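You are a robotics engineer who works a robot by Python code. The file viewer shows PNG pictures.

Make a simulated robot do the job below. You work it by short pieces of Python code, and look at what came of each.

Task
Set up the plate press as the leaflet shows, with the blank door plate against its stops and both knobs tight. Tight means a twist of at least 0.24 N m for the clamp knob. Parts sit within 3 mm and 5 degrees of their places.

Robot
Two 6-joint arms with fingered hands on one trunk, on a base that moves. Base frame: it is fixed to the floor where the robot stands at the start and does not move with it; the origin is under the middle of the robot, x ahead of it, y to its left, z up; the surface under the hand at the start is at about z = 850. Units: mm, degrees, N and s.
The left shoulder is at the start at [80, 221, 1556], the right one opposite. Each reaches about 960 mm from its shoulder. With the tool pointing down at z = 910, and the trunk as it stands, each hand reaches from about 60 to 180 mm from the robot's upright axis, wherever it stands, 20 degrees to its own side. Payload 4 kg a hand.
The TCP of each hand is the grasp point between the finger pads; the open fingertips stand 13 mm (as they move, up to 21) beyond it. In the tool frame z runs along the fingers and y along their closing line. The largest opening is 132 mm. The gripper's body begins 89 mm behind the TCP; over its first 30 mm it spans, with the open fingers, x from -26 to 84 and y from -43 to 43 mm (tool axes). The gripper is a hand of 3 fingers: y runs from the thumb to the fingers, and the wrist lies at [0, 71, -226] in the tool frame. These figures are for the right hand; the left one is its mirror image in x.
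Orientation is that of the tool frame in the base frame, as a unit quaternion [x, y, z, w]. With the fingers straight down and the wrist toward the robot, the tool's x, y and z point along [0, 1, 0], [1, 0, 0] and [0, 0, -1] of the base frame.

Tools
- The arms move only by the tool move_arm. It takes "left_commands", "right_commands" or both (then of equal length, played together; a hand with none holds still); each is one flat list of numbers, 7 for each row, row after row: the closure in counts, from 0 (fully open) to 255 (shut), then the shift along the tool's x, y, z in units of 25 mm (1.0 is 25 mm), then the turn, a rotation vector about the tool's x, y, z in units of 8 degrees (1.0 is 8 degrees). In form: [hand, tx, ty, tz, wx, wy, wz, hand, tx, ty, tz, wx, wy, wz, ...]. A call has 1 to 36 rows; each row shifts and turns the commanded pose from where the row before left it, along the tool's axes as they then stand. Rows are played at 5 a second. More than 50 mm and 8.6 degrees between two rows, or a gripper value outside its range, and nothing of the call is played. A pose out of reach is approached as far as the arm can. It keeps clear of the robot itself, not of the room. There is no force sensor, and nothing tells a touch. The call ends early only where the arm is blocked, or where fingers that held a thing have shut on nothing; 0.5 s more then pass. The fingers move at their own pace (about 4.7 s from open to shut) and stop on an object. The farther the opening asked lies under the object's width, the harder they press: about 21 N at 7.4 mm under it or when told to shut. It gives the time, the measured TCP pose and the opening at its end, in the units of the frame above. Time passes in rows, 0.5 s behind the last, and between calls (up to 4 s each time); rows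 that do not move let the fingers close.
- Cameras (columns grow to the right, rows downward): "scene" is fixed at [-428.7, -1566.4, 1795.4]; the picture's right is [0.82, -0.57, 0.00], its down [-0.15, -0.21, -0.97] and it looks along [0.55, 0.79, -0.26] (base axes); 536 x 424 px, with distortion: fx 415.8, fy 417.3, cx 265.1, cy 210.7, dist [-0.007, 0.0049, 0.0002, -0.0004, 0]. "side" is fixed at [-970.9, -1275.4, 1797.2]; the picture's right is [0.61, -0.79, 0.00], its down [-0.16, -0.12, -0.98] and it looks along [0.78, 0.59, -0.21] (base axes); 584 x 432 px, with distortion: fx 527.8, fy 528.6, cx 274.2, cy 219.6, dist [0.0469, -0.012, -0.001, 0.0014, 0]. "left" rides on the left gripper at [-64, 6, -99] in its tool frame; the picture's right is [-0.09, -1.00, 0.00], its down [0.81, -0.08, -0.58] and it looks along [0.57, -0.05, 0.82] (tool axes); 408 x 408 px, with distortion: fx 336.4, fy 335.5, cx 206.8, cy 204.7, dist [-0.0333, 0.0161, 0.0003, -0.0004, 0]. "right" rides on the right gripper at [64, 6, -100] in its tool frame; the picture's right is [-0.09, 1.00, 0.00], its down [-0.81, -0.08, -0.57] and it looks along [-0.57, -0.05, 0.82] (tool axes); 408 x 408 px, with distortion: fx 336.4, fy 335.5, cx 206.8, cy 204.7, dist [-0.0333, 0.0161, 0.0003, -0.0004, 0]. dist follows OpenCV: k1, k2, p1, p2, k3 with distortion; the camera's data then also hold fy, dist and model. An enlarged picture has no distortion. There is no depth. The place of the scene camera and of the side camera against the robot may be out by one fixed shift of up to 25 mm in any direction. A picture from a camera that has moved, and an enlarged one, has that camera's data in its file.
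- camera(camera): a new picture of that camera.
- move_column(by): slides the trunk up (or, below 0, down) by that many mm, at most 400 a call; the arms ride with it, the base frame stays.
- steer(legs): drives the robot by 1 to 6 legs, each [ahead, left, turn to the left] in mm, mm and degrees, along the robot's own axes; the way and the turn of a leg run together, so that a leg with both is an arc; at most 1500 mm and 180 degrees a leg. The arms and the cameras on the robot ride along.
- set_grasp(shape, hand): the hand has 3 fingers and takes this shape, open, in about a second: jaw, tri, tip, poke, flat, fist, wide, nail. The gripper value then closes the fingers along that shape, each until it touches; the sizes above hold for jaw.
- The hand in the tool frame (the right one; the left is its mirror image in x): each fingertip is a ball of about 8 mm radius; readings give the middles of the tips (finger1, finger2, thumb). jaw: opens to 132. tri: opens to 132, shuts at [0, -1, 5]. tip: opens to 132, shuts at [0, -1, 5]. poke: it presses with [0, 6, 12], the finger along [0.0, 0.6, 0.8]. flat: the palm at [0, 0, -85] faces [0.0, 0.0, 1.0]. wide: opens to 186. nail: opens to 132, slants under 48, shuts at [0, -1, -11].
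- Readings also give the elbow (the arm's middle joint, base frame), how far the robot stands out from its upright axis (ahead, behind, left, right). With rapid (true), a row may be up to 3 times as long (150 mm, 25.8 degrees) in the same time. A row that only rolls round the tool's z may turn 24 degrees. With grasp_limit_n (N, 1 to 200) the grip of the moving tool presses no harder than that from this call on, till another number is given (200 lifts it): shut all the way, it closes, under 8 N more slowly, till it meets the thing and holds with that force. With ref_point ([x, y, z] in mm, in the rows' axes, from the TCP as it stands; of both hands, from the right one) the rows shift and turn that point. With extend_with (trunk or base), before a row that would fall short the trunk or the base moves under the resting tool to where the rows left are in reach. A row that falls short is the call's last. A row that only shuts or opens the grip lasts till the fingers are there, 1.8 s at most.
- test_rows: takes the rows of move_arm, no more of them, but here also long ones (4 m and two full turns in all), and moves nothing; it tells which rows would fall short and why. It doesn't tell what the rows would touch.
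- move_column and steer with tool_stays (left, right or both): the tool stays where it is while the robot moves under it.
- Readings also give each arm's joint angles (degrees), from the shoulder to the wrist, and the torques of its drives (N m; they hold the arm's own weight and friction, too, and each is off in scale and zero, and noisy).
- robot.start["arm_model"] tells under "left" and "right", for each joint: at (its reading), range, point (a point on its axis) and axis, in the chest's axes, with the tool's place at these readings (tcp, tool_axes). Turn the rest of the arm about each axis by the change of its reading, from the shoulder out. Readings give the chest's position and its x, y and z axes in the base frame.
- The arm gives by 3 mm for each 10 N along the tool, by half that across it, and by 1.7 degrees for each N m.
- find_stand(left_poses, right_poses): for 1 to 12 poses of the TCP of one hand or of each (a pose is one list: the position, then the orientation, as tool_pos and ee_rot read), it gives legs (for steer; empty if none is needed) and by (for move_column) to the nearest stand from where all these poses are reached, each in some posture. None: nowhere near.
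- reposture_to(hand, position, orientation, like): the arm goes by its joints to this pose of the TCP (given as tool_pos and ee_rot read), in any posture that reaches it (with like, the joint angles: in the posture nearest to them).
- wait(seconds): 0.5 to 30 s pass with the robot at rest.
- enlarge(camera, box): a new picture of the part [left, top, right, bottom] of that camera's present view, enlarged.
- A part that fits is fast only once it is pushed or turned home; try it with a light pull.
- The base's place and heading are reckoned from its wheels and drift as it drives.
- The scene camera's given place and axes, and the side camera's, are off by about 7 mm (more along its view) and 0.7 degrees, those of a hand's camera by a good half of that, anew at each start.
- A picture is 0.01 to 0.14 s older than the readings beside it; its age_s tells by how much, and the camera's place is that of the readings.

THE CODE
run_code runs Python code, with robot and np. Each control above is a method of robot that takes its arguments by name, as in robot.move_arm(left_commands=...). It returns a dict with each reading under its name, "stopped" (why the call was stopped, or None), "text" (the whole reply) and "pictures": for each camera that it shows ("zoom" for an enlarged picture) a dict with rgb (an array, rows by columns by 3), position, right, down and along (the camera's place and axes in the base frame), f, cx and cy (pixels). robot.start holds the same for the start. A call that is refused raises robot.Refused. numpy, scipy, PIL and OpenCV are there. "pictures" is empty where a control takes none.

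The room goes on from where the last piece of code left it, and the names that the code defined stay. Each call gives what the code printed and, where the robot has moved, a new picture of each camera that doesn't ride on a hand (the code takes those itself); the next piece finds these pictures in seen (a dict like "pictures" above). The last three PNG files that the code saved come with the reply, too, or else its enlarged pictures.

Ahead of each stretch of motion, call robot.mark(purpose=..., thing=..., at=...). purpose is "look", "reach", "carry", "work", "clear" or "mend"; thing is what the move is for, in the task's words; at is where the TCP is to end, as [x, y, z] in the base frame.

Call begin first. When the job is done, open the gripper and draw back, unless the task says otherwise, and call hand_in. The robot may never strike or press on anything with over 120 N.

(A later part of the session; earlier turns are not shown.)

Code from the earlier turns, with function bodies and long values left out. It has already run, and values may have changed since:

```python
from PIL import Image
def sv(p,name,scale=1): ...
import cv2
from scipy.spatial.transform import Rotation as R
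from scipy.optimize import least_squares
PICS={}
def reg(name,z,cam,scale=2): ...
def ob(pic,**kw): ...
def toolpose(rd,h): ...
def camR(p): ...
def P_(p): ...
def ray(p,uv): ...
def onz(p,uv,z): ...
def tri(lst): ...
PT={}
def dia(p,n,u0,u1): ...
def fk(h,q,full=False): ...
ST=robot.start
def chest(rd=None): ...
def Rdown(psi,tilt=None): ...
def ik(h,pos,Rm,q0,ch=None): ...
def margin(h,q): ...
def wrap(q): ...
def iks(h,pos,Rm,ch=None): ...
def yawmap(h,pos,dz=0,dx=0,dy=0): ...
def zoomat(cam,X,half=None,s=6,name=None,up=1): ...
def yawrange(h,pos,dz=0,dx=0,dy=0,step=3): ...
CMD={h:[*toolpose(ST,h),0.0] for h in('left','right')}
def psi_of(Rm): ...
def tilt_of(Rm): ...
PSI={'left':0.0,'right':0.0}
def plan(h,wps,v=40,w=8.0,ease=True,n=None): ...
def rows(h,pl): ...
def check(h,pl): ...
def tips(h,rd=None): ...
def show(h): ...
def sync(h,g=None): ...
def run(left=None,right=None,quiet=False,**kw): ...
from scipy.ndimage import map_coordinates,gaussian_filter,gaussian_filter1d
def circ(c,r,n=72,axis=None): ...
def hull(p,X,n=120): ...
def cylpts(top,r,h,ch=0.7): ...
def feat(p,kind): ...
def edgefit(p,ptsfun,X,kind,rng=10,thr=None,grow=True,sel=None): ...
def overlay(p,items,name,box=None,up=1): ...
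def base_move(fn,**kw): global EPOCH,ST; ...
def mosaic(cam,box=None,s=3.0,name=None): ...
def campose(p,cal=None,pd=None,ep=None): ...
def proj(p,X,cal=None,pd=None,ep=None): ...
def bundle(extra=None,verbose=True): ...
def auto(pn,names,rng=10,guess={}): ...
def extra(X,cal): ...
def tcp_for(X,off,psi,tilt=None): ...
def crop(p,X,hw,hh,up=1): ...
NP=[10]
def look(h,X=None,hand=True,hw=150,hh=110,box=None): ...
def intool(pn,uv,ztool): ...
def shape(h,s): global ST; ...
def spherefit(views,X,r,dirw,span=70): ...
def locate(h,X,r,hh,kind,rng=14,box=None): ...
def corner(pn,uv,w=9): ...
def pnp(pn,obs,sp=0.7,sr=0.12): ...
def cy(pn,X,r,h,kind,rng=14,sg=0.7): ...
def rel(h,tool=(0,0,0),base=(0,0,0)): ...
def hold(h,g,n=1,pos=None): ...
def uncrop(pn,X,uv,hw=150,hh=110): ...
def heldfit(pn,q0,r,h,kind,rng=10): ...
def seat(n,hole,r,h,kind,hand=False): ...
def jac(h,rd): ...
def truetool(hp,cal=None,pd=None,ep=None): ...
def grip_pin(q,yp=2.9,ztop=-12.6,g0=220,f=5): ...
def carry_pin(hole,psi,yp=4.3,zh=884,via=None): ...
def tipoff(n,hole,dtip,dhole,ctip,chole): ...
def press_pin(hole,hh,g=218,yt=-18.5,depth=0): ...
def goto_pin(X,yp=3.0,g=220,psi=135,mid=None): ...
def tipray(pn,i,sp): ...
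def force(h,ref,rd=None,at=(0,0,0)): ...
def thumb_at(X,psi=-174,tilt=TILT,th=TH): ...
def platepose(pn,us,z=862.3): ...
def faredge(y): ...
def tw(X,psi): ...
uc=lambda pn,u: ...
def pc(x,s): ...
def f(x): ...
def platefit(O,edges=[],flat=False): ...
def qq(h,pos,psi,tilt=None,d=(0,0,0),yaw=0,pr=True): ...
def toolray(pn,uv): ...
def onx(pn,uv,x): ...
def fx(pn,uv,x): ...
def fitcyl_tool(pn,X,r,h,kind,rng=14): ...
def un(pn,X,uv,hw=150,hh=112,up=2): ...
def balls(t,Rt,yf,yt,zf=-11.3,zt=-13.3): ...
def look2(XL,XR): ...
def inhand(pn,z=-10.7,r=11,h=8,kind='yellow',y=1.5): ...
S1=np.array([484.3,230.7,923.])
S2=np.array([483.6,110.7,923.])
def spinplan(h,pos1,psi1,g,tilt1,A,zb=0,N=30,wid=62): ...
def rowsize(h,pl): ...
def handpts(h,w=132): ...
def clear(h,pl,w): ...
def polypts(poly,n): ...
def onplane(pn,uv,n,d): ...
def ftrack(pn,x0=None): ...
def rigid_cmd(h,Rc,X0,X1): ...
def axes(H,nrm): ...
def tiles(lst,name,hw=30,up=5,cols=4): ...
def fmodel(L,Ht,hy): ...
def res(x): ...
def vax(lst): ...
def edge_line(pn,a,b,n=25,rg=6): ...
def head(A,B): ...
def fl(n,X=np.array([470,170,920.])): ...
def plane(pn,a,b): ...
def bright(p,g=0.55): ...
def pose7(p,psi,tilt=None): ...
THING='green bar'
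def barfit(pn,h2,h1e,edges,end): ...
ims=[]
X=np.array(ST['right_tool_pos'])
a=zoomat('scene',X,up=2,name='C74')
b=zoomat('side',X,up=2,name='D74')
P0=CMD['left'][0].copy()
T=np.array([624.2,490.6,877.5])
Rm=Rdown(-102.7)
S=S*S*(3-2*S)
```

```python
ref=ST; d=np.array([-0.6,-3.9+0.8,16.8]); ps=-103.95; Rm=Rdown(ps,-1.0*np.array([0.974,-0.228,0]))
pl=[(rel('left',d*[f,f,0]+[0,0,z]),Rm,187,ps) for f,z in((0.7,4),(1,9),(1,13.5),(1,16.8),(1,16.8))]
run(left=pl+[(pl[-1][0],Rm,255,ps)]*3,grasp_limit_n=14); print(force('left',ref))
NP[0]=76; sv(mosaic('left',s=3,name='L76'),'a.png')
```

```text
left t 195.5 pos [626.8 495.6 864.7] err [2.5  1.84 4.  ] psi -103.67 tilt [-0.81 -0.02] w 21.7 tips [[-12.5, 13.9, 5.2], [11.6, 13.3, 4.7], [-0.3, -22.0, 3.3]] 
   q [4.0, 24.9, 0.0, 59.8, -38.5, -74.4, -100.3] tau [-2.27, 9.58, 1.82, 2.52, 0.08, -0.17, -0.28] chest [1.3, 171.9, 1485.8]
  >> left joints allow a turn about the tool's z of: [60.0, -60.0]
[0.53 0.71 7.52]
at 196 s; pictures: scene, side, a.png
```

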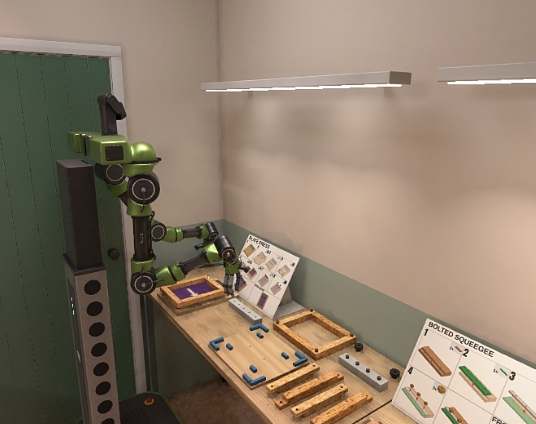

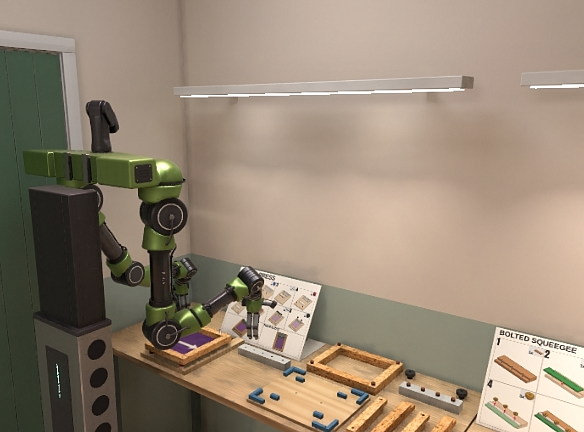

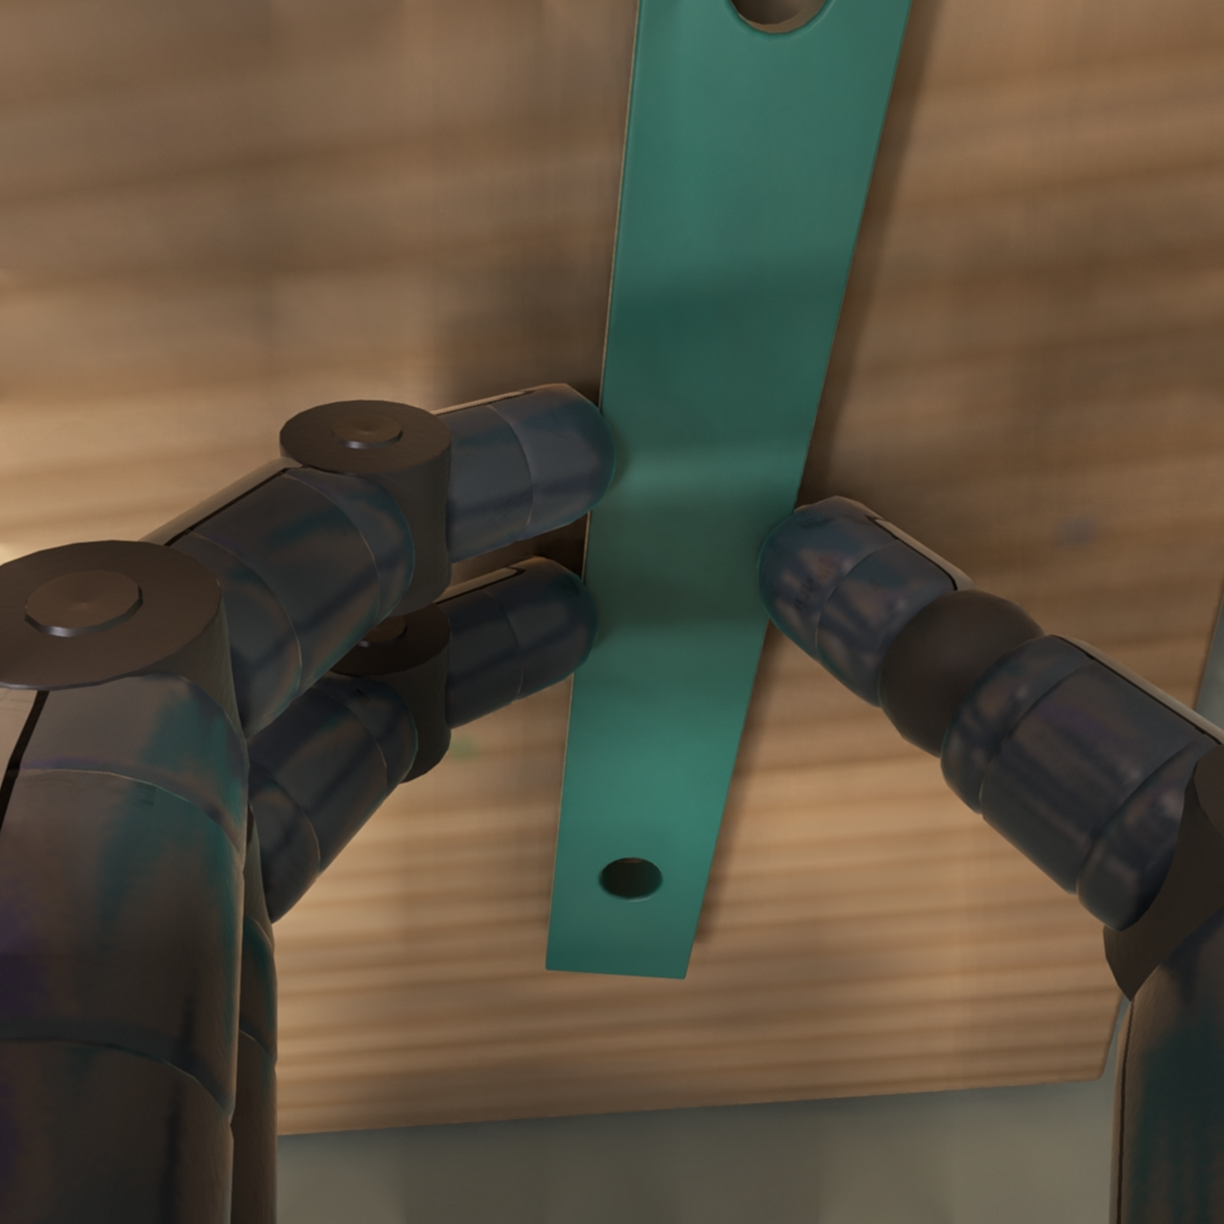

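```python
xb=barfit('L76',(631,879),34,(((641,8),(547,964)),((911,8),(686,973))),(969,979)); print(truetool('L76')[0])
t,Rt=truetool('L76'); o=campose(PICS['L76'])[0]
def ballfit(pn,X,r,sel):
    p=PICS[pn]; t,Rt=truetool(pn); o=campose(p)[0]
    g=gaussian_filter(p['rgb'].astype(float),(1,1,0)); q=np.array(X,float)
    for rg in(10,5,4):
        c=t+Rt@q; V=proj(pn,circ(c,r,axis=c-o)); uc=proj(pn,c); N=(V-uc)/np.linalg.norm(V-uc,axis=1)[:,None]; k=sel(N); V,N=V[k],N[k]; s=np.arange(-rg,rg+.01,.25)
        P=V[:,None]+s[None,:,None]*N[:,None]; I=np.stack([map_coordinates(g[...,c_],[P[...,1],P[...,0]],order=1) for c_ in range(3)],-1)
        d=s[np.linalg.norm(np.gradient(I,axis=1),axis=-1).argmax(1)]
        e=least_squares(lambda e:N@e-d,[0,0],loss='cauchy').x; q=onx(pn,uc+e,X[0])
    return q
print('thumb',ballfit('L76',(0,-22.5,3.3),8.7,lambda N:(N[:,0]<-0.25)&(N[:,1]<0.5)))
print('f1',ballfit('L76',(-12,13.5,4.7),7.7,lambda N:(N[:,0]>0.5)),'f2',ballfit('L76',(12,13.5,4.7),7.7,lambda N:(N[:,0]>0.5)))
print('first try thumb',ballfit('L73',(0,-19.1,-12.8),8.7,lambda N:(N[:,0]<-0.35)&(N[:,1]<0.7)))
print('f1',ballfit('L73',(-12,16.7,-10.5),7.7,lambda N:(N[:,0]>0.5)),'f2',ballfit('L73',(12,16.7,-10.5),7.7,lambda N:(N[:,0]>0.5)))
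```

```text
bar in tool [-0.49 -5.02  4.3   0.67 -0.19  0.59] res [-0.24 -1.21  0.17  0.3   0.58 -0.33 -0.83  0.68  0.09  0.33]
[625.84 494.73 862.26]
thumb [ -0.   -22.77   2.94]
f1 [-12.    12.31   4.11] f2 [12.   12.29  4.83]
first try thumb [ -0.   -19.62 -13.09]
f1 [-12.    16.72 -11.97] f2 [ 12.    17.07 -11.4 ]
at 196 s; pictures: none, as the robot has not moved
```

```python
robot.mark(purpose='carry',thing=THING,at=[479.,171.,919.])
run(left=sum([hold('left',255,1,rel('left',base=(0,0,z))) for z in(2,4.5,8,12)],[])); print(force('left',ref))
NP[0]=77; sv(mosaic('left',s=3,name='L77'),'a.png')
```

```text
left t 196.9 pos [625.2 495.2 873.2] err [0.9  1.44 0.5 ] psi -103.78 tilt [-0.92 -0.  ] w 16.8 tips [[-11.9, 9.3, 4.2], [11.8, 9.2, 4.6], [0.7, -18.8, 2.3]] 
   q [4.0, 24.2, 0.0, 62.4, -38.1, -75.9, -101.7] tau [-2.61, 12.46, 1.63, 5.65, -0.51, -0.19, -0.33] chest [2.2, 172.3, 1485.8]
  >> left joints allow a turn about the tool's z of: [60.0, -70.0]
[ 1.25  0.89 -1.4 ]
at 197 s; pictures: scene, side, a.png
```

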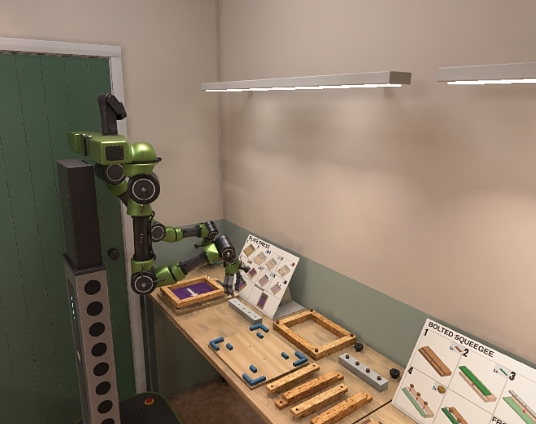

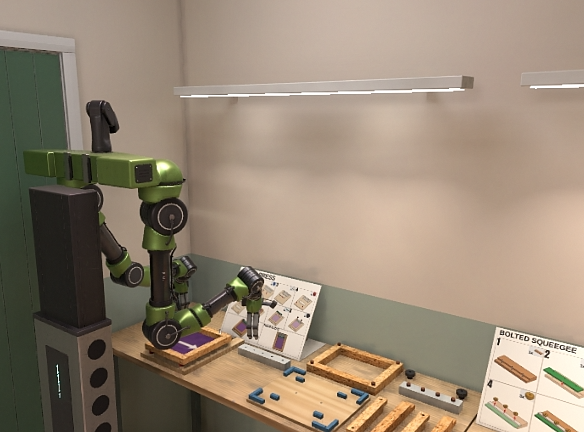

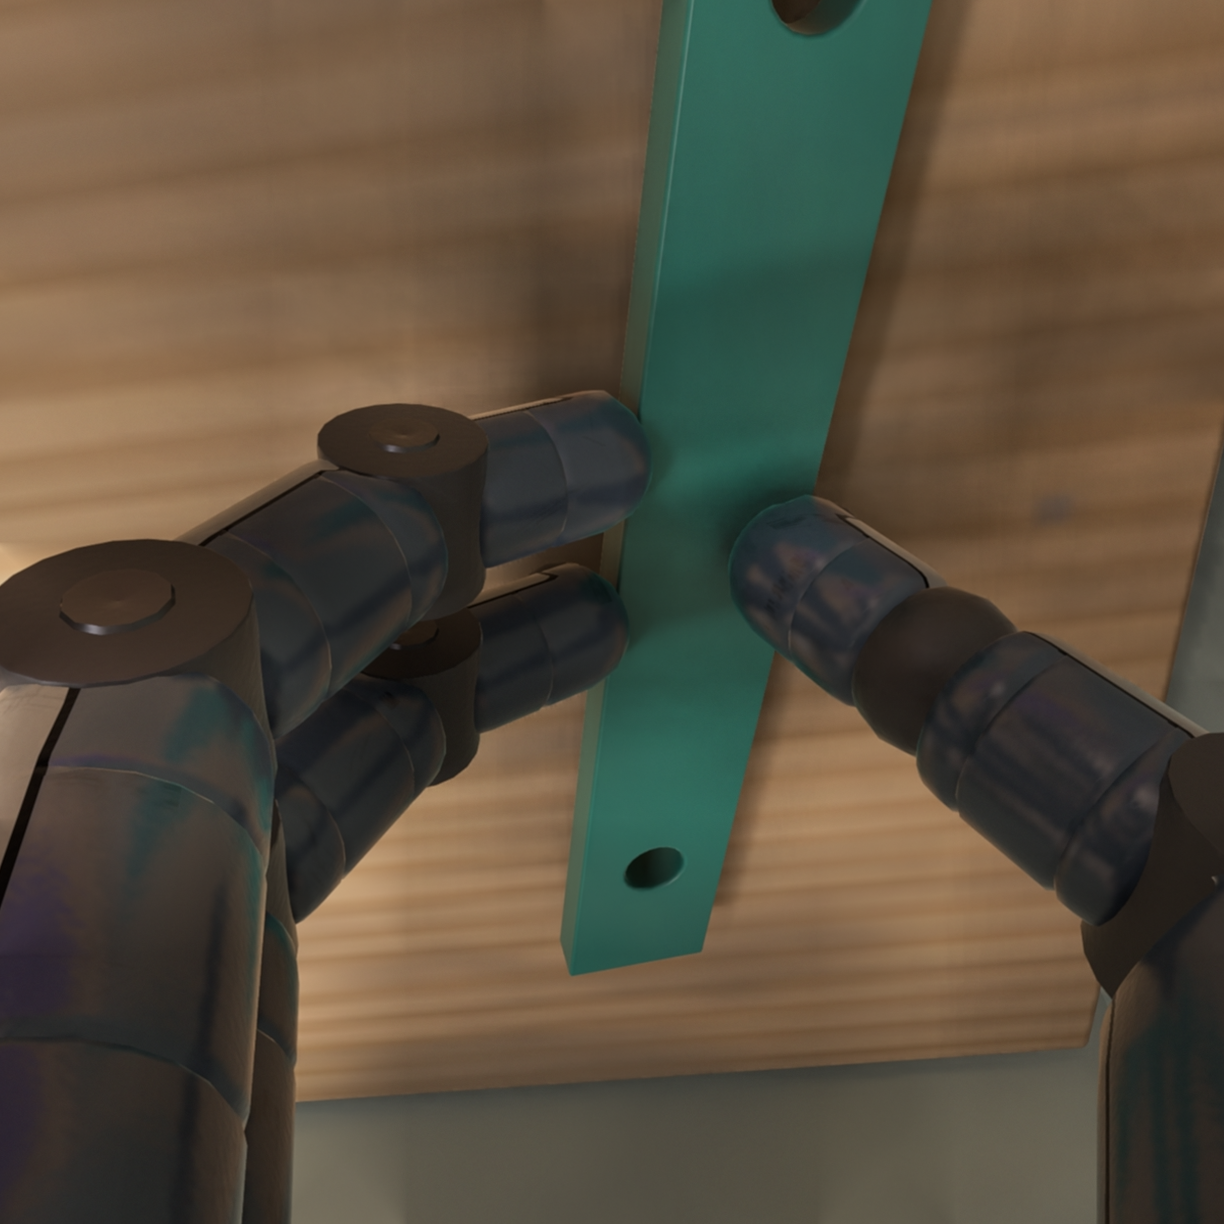

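```python
def barfit(pn,h2,h1e,edges,end,x0=(0,-1,0,0,0,0)):
    t,Rt=truetool(pn); E=[edge_line(pn,*e,rg=4) for e in edges]
    def W(x,X): return (R.from_rotvec(np.radians(x[3:])).apply(X)+x[:3])@Rt.T+t
    def res(x):
        r=list(proj(pn,W(x,[60,0,0]))-h2)
        r.append(proj(pn,W(x,circ([-60,0,0],5.1)))[:,1].max()-h1e)
        for (a,b),y in zip(E,(12,-12)):
            A,B=proj(pn,W(x,[-50,y,0])),proj(pn,W(x,[80,y,0])); n=np.array([B[1]-A[1],A[0]-B[0]]); n/=np.linalg.norm(n); r+=[(a-A)@n,(b-A)@n]
        for u,y in zip(end,(12,-12)): r.append(proj(pn,W(x,[84.8,y,0]))[1]-u)
        return np.array(r)
    s=least_squares(res,x0); print('bar in tool',s.x,'res',s.fun); return s.x
xb=barfit('L77',(654,868),37,(((694,8),(573,968)),((930,8),(704,945))),(975,951),(0,-7,8,-20,0,0)); t,Rt=truetool('L77'); print(t,'table at tool z',t[2]-850.3)
print(R.from_rotvec(np.radians(xb[3:])).apply([[0,12,0],[0,12,8],[0,-12,0],[0,-12,8]])+xb[:3])
print('thumb',ballfit('L77',(0,-19,2.6),8.7,lambda N:(N[:,0]<-0.25)&(N[:,1]<0.5)))
print('f1',ballfit('L77',(-12,8.5,3.7),7.7,lambda N:(N[:,0]>0.5)),'f2',ballfit('L77',(12,8.5,3.7),7.7,lambda N:(N[:,0]>0.5)))
sv(mosaic('left',s=3,name='L77b'),'a.png'); sv(zoomat('scene',np.array([627,492,865.]),up=2,name='C77'),'b.png')
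```

```text
bar in tool [ -0.25  -9.11   7.82 -15.97   0.37   0.97] res [-0.03 -1.94  0.18  0.62 -0.53 -0.68  0.54  1.18  0.51]
[624.12 493.96 871.62] table at tool z 21.321848137360575
[[ -0.46   2.43   4.52]
 [ -0.43   4.63  12.21]
 [ -0.04 -20.64  11.12]
 [ -0.01 -18.44  18.82]]
thumb [  0.   -19.04   2.38]
f1 [-12.     8.14   3.2 ] f2 [12.    8.32  3.95]
at 197 s; pictures: a.png, b.png
```

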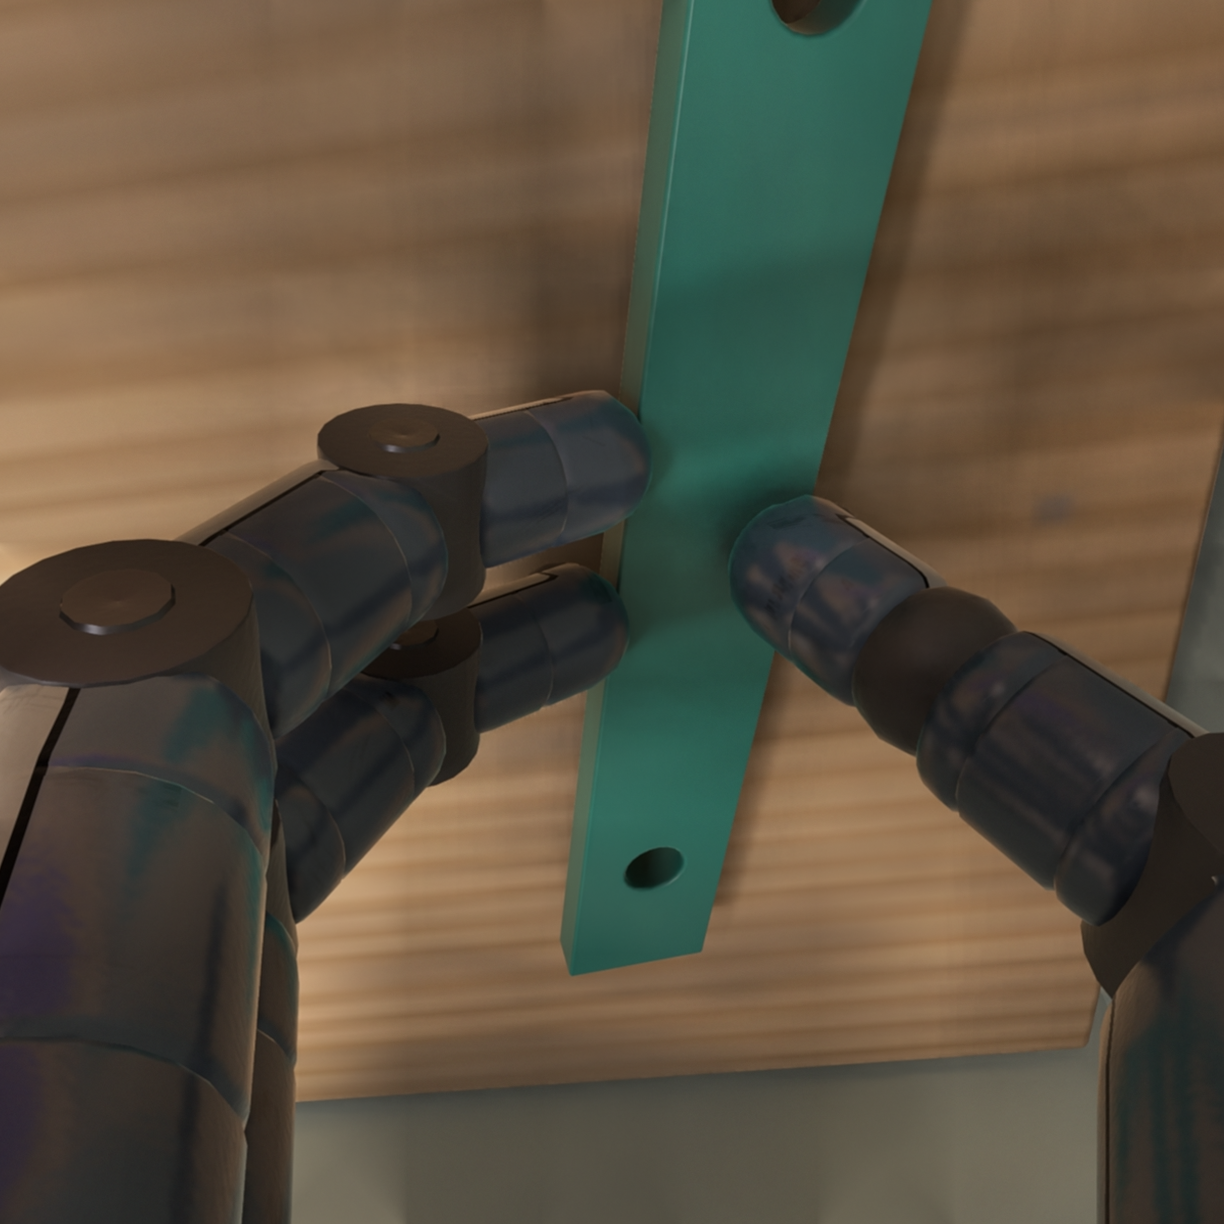

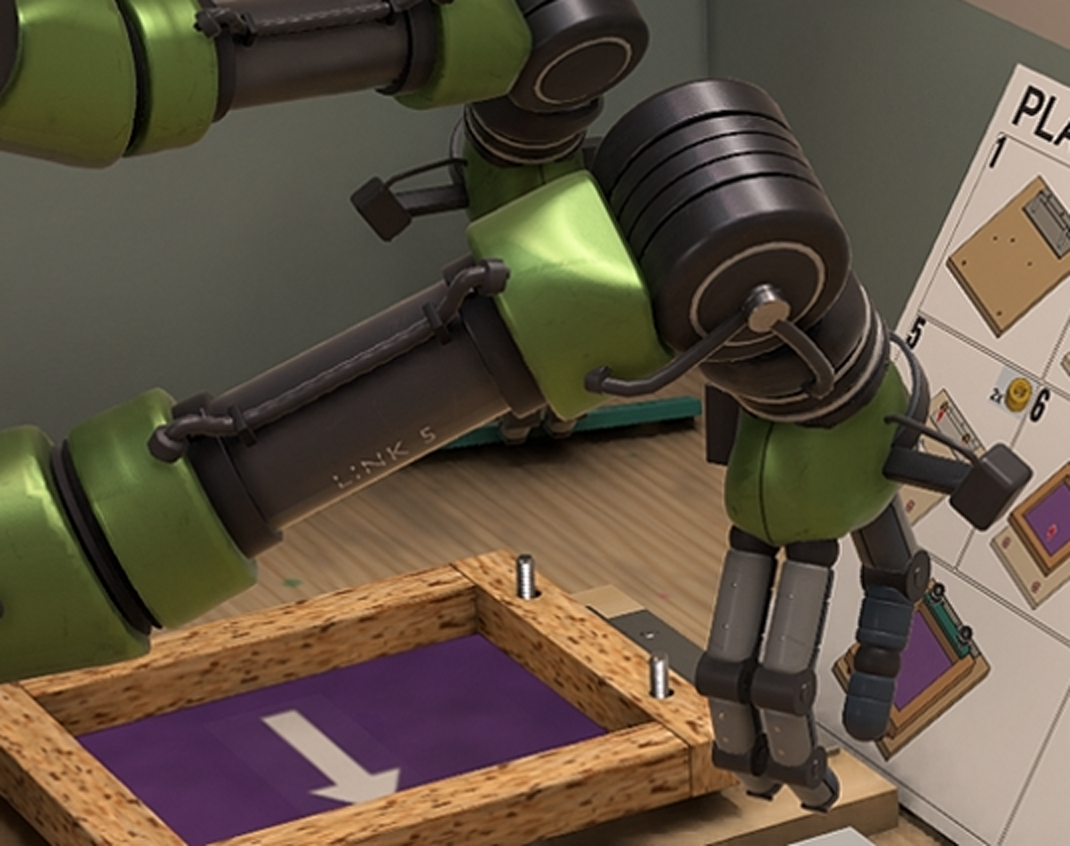

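```python
ax=CMD['left'][1][:,0]; Xc=rel('left',(0,2.4,4.5)); pl=[]
for f in(0.15,0.4,0.7,0.9,1):
    T,ps,tl=rigid_cmd('left',R.from_rotvec(ax*np.radians(15*f)).as_matrix(),Xc,Xc+np.array([-1,-4,4])*f); pl.append((T,Rdown(ps,tl),255,ps))
run(left=pl); print(force('left',ref))
NP[0]=78; sv(mosaic('left',s=3,name='L78'),'a.png'); sv(zoomat('scene',np.array([627,492,865.]),up=2,name='C78'),'b.png')
```

```text
left t 198.5 pos [623.8 488.3 877.1] err [ 0.8  -0.25 -0.09] psi -103.78 tilt [13.58 -3.49] w 16.7 tips [[-11.9, 9.3, 4.2], [11.8, 9.2, 4.6], [0.7, -18.8, 2.3]] 
   q [-2.7, 22.0, 0.0, 62.3, -54.4, -77.5, -91.8] tau [-3.02, 13.31, 1.8, 4.67, -1.09, -0.16, -0.2] chest [2.2, 172.3, 1485.8]
  >> left joints allow a turn about the tool's z of: [60.0, -280.0]
[ 0.45 -0.43 -1.53]
at 198 s; pictures: scene, side, a.png, b.png
```

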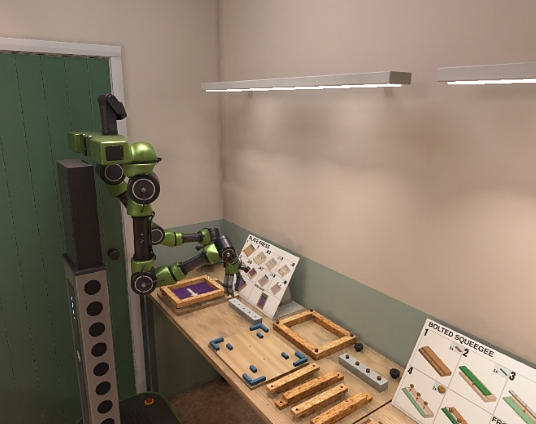

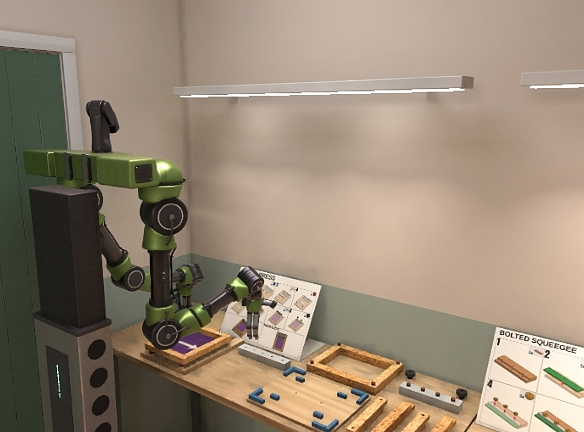

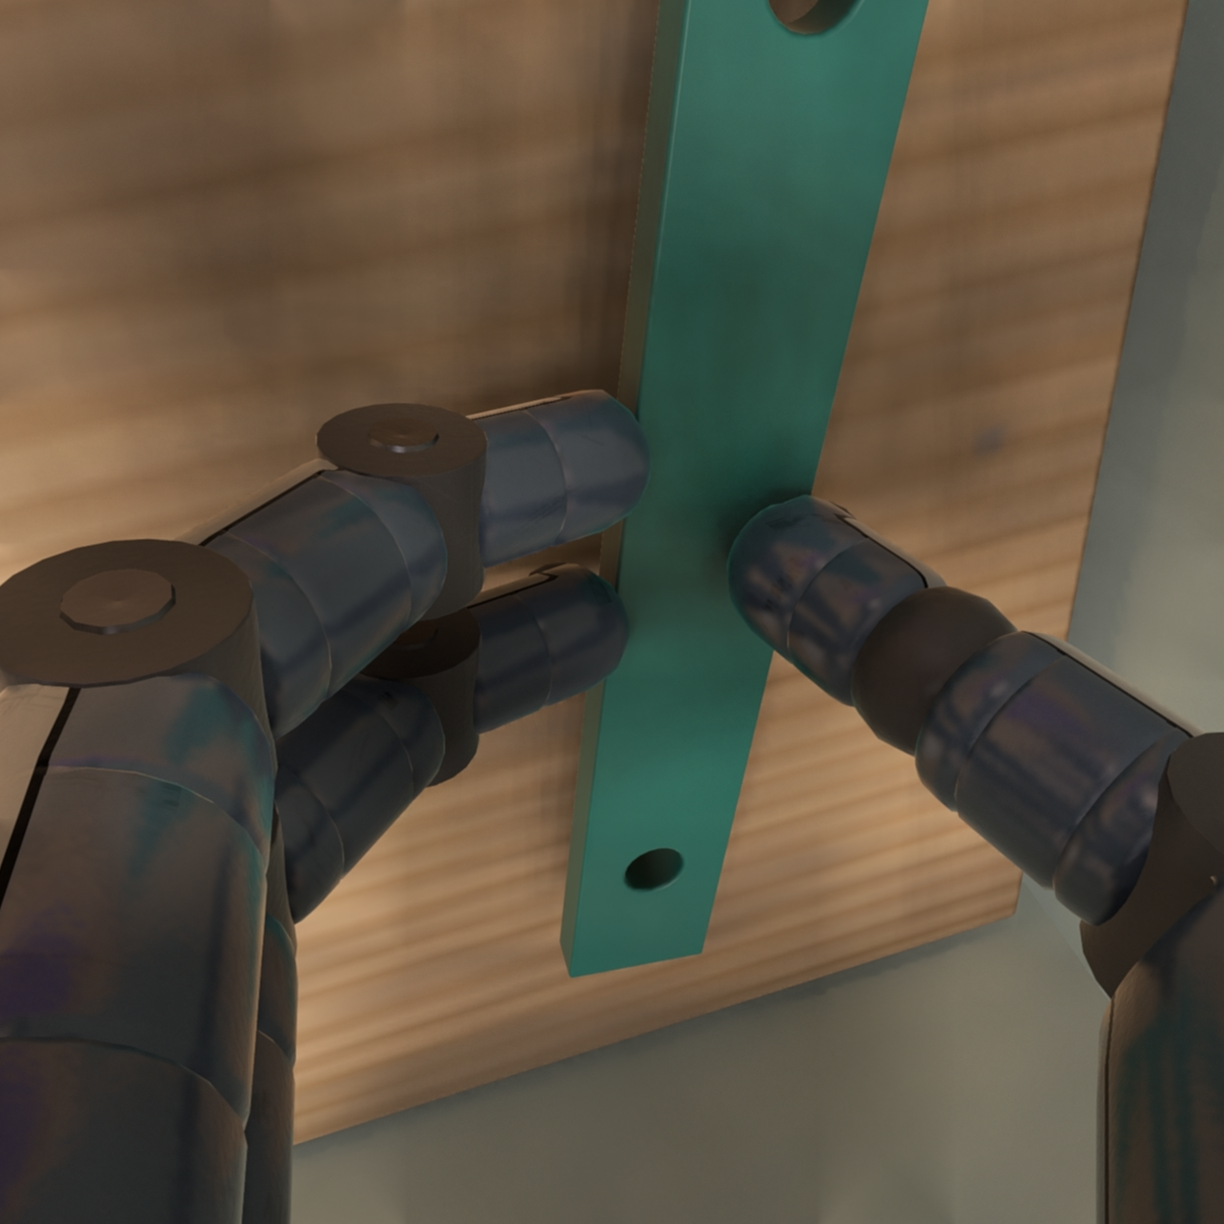

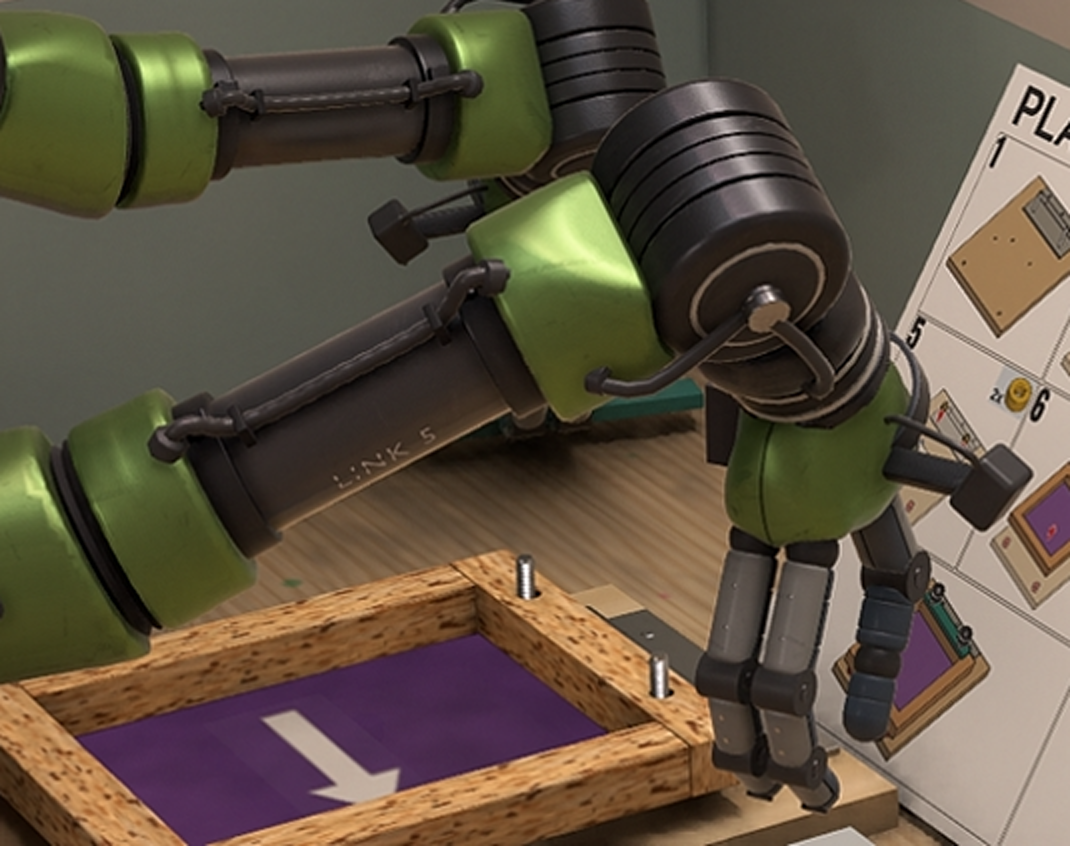

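```python
xb=barfit('L78',(653.5,869),35,(((689,8),(572,970)),((926,8),(703,947))),(976,953),xb)
def bar_target(xb,z):
    ex=(S2-S1)/np.linalg.norm(S2-S1); ez=np.array([0,0,-1.]); Rb=np.c_[ex,np.cross(ez,ex),ez]
    Rm=Rb@R.from_rotvec(np.radians(xb[3:])).as_matrix().T; c=np.r_[(S1+S2)[:2]/2,z]; return c-Rm@xb[:3],Rm
T,Rm=bar_target(xb,923+8+8); T=T-[0.3,0,-0.8]; ps=PSI['left']+wrap(psi_of(Rm)-PSI['left']); tl=tilt_of(Rm); print(T,ps,tl)
def lean(psi,a=15.5): return a*Rdown(psi)[:,0]
def smooth(h,wps,N):
    pr=plan(h,wps,ease=False,n=400); s=(1-np.cos(np.pi*np.arange(1,N+1)/N))/2; s=0.8*s+0.2*np.arange(1,N+1)/N
    return [pr[max(0,int(round(x*400))-1)] for x in s]
pl=smooth('left',[(np.array([580,435,928.]),-125,255,lean(-125)),(np.array([525,345,957.]),-155,255,lean(-155)),(T+[4,40,10],ps+3,255,tl),(T,ps,255,tl)],22)
print(rowsize('left',pl)); check('left',pl)
cb=R.from_rotvec(np.radians(xb[3:])).apply([[85,12,8],[85,-12,8]])+xb[:3]
print([np.round((cb@r.T+p).mean(0)).astype(int).tolist() for p,r,_,_ in pl[::2]])
run(left=pl); n=look('left',np.array([484,170,930.]),hw=260,hh=190)
```

```text
bar in tool [ -0.4   -8.8    7.43 -15.51   0.38   0.75] res [ 0.1  -1.71  0.2   0.5   0.25 -0.55 -0.14  1.25  0.1 ]
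[473.19 170.19 944.6 ] -179.57667240259627 [  0.39 -15.51   0.  ]
(np.float64(28.144075825867976), np.float64(5.639944686677844))
left rows 22 margins [38 38 38 39 40 41 42 44 46 45 42 39 37 36 35 35 35 36 37 38 38 39] q end [ -40.21   -4.59    0.    106.5   -38.19  -60.45 -133.08]
every row is in reach
[[705, 473, 868], [694, 456, 881], [677, 429, 899], [653, 392, 916], [625, 351, 930], [593, 307, 942], [557, 253, 945], [522, 196, 945], [499, 149, 944], [488, 113, 941], [484, 91, 934]]
left t 203.3 pos [474.7 169.4 945.4] err [ 1.51 -0.79  0.8 ] psi -179.43 tilt [  0.08 -15.45] w 16.4 tips [[-11.9, 9.3, 4.2], [11.8, 10.4, 4.0], [-0.3, -18.2, 1.8]] 
   q [-40.2, -5.2, 0.0, 107.5, -38.1, -60.6, -133.0] tau [-2.8, 5.85, 1.22, 5.78, -0.57, 0.7, -0.26] chest [1.7, 170.6, 1485.2]
  >> left joints allow a turn about the tool's z of: [20.0, -80.0]
pictures 79
at 203 s; pictures: scene, side, a.png, b.png, c.png
```

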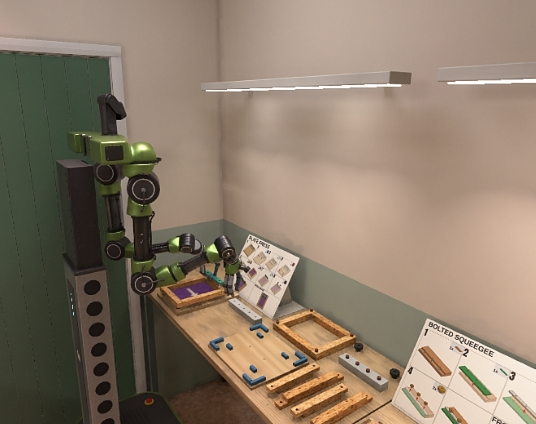

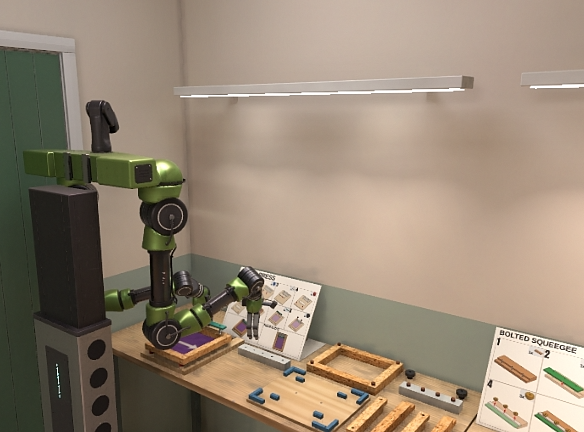

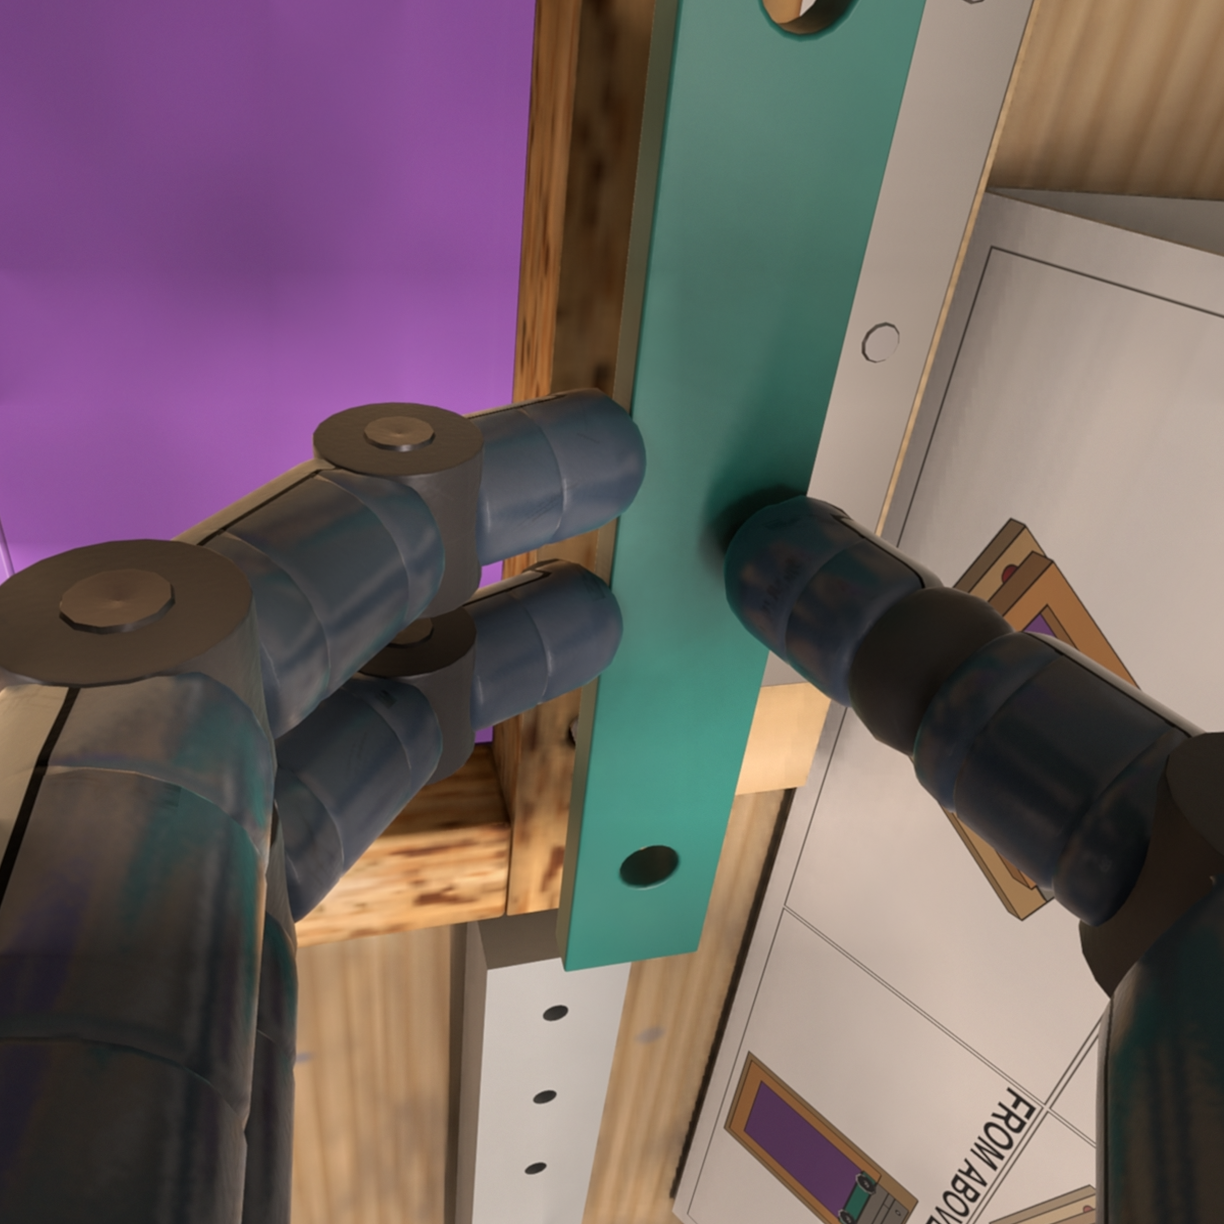

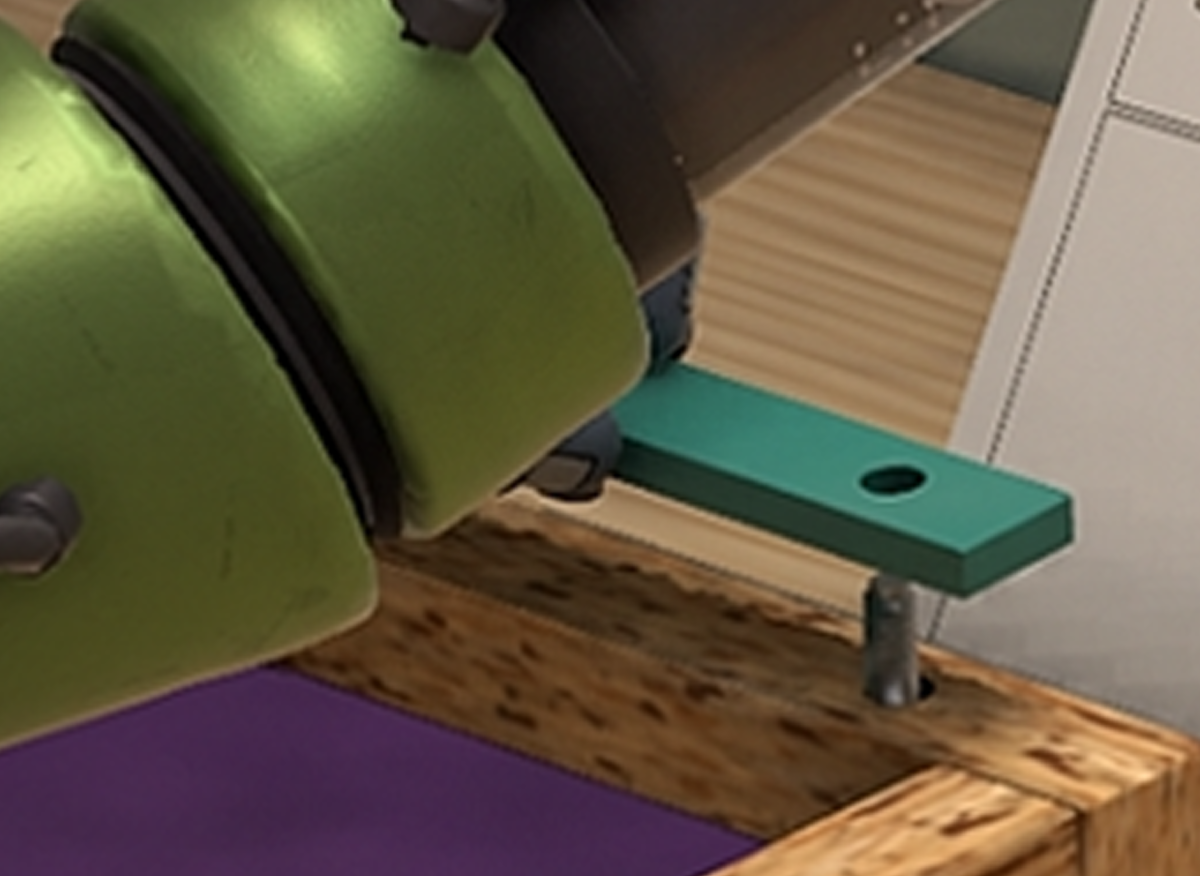

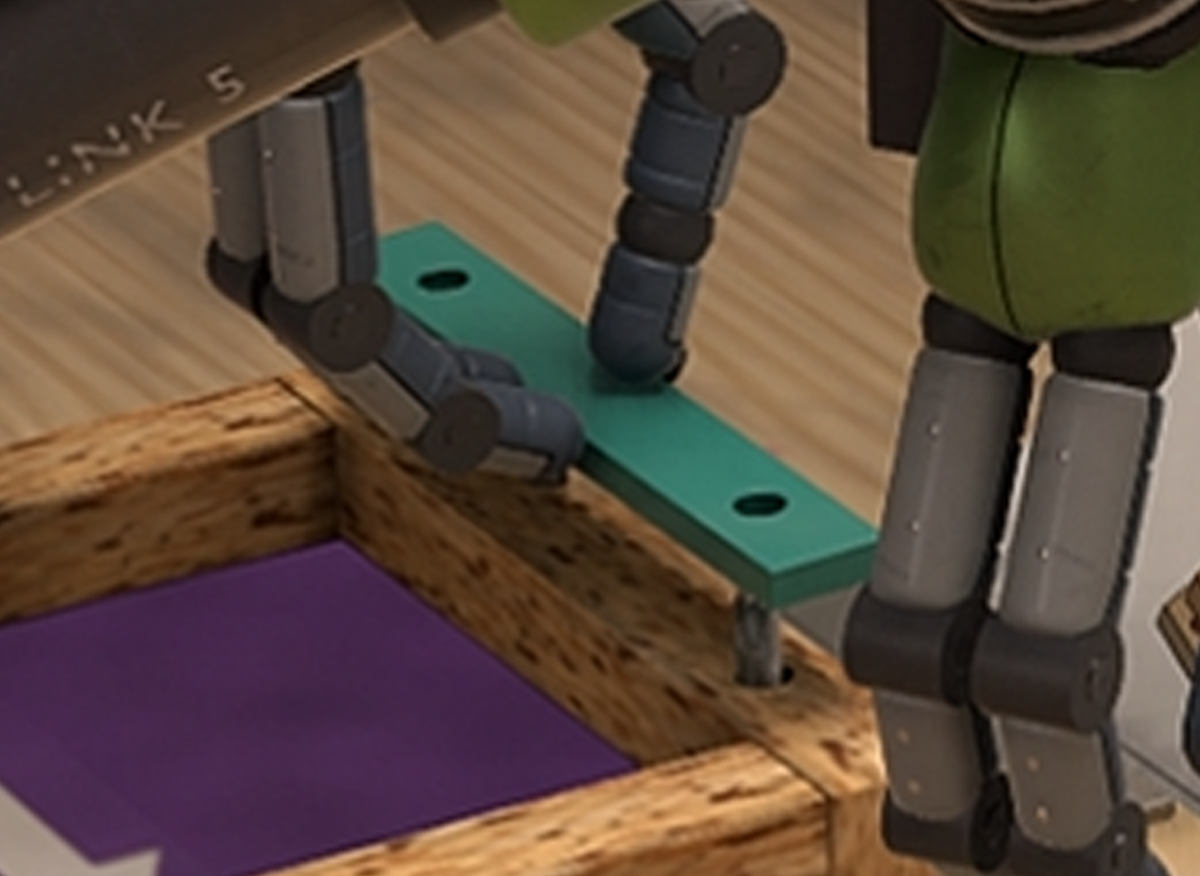

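```python
X=np.array([484,170,930.]); U=lambda pn,u: uncrop(pn,X,u,260,190)
t,Rt=pnp('H79',[(PT['sc2'],(881,342.5),1.5),(PT['bFR'],(806,785),2),(PT['hd1'],(487,969),2),(np.r_[PT['B1'][:2],879.8],(555.5,1013),1.5),(np.r_[PT['B2'][:2],879.8],(544.5,1097),1.5),(np.r_[PT['B3'][:2],879.8],(535.5,1168),1.5)],sp=1.5)
xb=barfit('H79',(649.5,866),40,(((682,8),(566,965)),((923,8),(699,943))),(971,950),xb)
HB=(R.from_rotvec(np.radians(xb[3:])).apply([[-60,0,0],[60,0,0]])+xb[:3])@Rt.T+t; print('hand',HB)
h2=tri([('C79',U('C79',(760,504))),('D79',U('D79',(892,480))),('H79',(649.5,866))]); print('hole2',h2,tri([('C79',U('C79',(760,504))),('D79',U('D79',(892,480)))]))
h1=tri([('C79',U('C79',(442,279))),('H79',proj('H79',HB[0]))]); print('hole1',h1)
print('stud2',vax([('C79',U('C79',(757,640))),('D79',U('D79',(891,640)))]))
for u,y in(((526,577),230.7),((659,677),110.7)): print(onplane('C78',u,np.array([0,1.,0]),y))
tiles([('C78',(526,577)),('C78',(659,677)),('C79',U('C79',(442,279))),('C79',U('C79',(760,504))),('D79',U('D79',(892,480))),('D79',U('D79',(891,640))),('C79',U('C79',(757,640)))],'a.png')
```

```text
pnp H79 pd [-0.42 -1.31  4.21  0.06  0.01 -0.03] res [-0.54  0.41  0.43 -0.25  0.67 -0.75 -0.44 -0.31  0.19 -0.31  0.32  0.3 ] 
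  true tool [475.14 167.95 942.16] minus reading [ 0.44 -1.45 -3.24] psi -179.38 [  0.04 -15.5 ]
bar in tool [  0.01  -8.26   7.61 -14.54  -0.23   0.73] res [-0.09 -1.28  0.16  0.32  0.37 -0.37 -0.45  0.97 -0.05]
hand [[485.22 228.03 937.25]
 [485.05 108.03 936.81]]
hole2 [484.1  110.52 939.08] [484.32 110.78 938.95]
hole1 [482.66 228.29 941.75]
stud2 [482.9  110.42]
[484.79 230.7  913.99]
[483.45 110.7  913.07]
at 203 s; pictures: a.png
```

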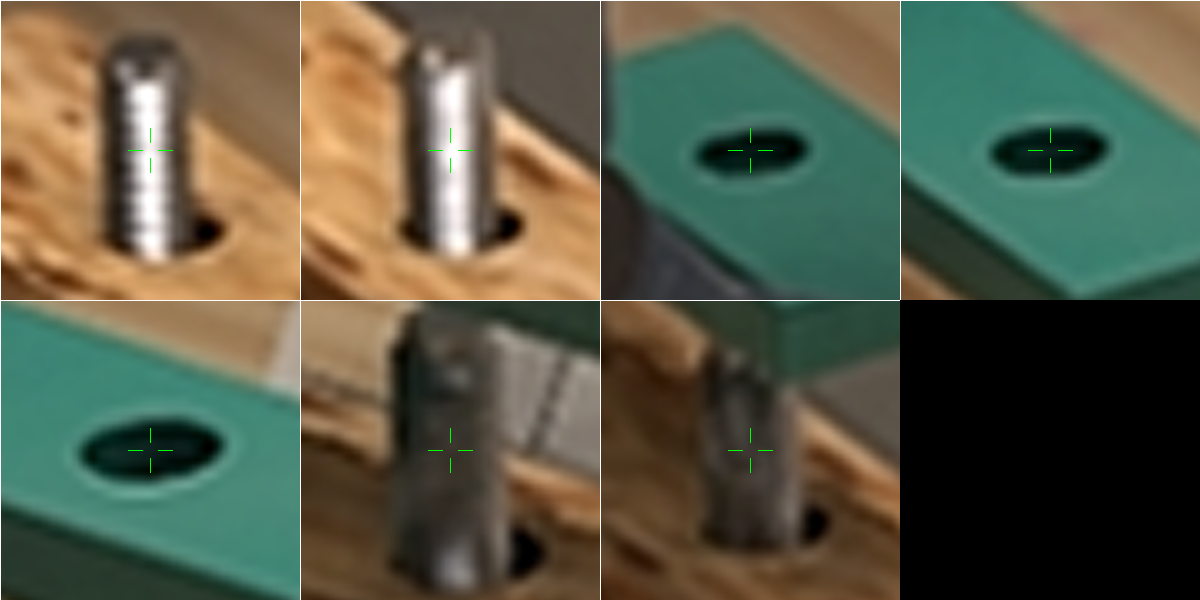

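```python
ey=np.array([0,1.,0])
a=onplane('C79',U('C79',(442,279))+[0.4,0.4],ey,230.7); b=onplane('C78',(525.3,577),ey,230.7); print('hole1',a,'stud1',b)
c=onplane('C79',U('C79',(760,504))+[0,0.3],ey,110.7); d=onplane('C78',(658.7,677),ey,110.7); print('hole2',c,'stud2',d)
e1,e2=a[0]-b[0],c[0]-d[0]; print(e1,e2)
assert abs(e1)<2.5 and abs(e2)<2.5
ref=ST; Cb=(a+c)/2; Rc=R.from_rotvec([-(a[2]-c[2])/120,np.radians(0.5),(e1-e2)/120]).as_matrix()
T,ps,tl=rigid_cmd('left',Rc,Cb,Cb-[(e1+e2)/2,0.1,0]); print(T,ps,tl)
run(left=[(T-[0,0,z],Rdown(ps,tl),255,ps) for z in(2,5,7.5,10,13)]); print(force('left',ref))
n=look('left',np.array([484,170,920.]),hw=260,hh=190)
```

```text
hole1 [483.68 230.7  940.25] stud1 [484.45 230.7  914.07]
hole2 [484.27 110.7  939.02] stud2 [483.31 110.7  913.11]
-0.7748517306812346 0.9631177036318377
[473.13 170.3  944.7 ] -180.32803251473035 [ -0.4  -15.01   0.  ]
left t 204.6 pos [474.4 169.8 932.9] err [ 1.27 -0.5   1.2 ] psi 179.67 tilt [ -0.53 -15.11] w 16.4 tips [[-11.9, 9.3, 4.2], [11.8, 10.4, 4.0], [-0.3, -18.2, 1.8]] 
   q [-39.7, -5.6, 0.0, 106.0, -37.3, -58.2, -132.9] tau [-2.9, 5.35, 1.93, 6.69, -0.51, 0.76, -0.14] chest [1.6, 170.8, 1485.2]
  >> left joints allow a turn about the tool's z of: [20.0, -90.0]
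[ 1.02  0.57 -1.79]
pictures 80
at 205 s; pictures: scene, side, a.png, b.png, c.png
```

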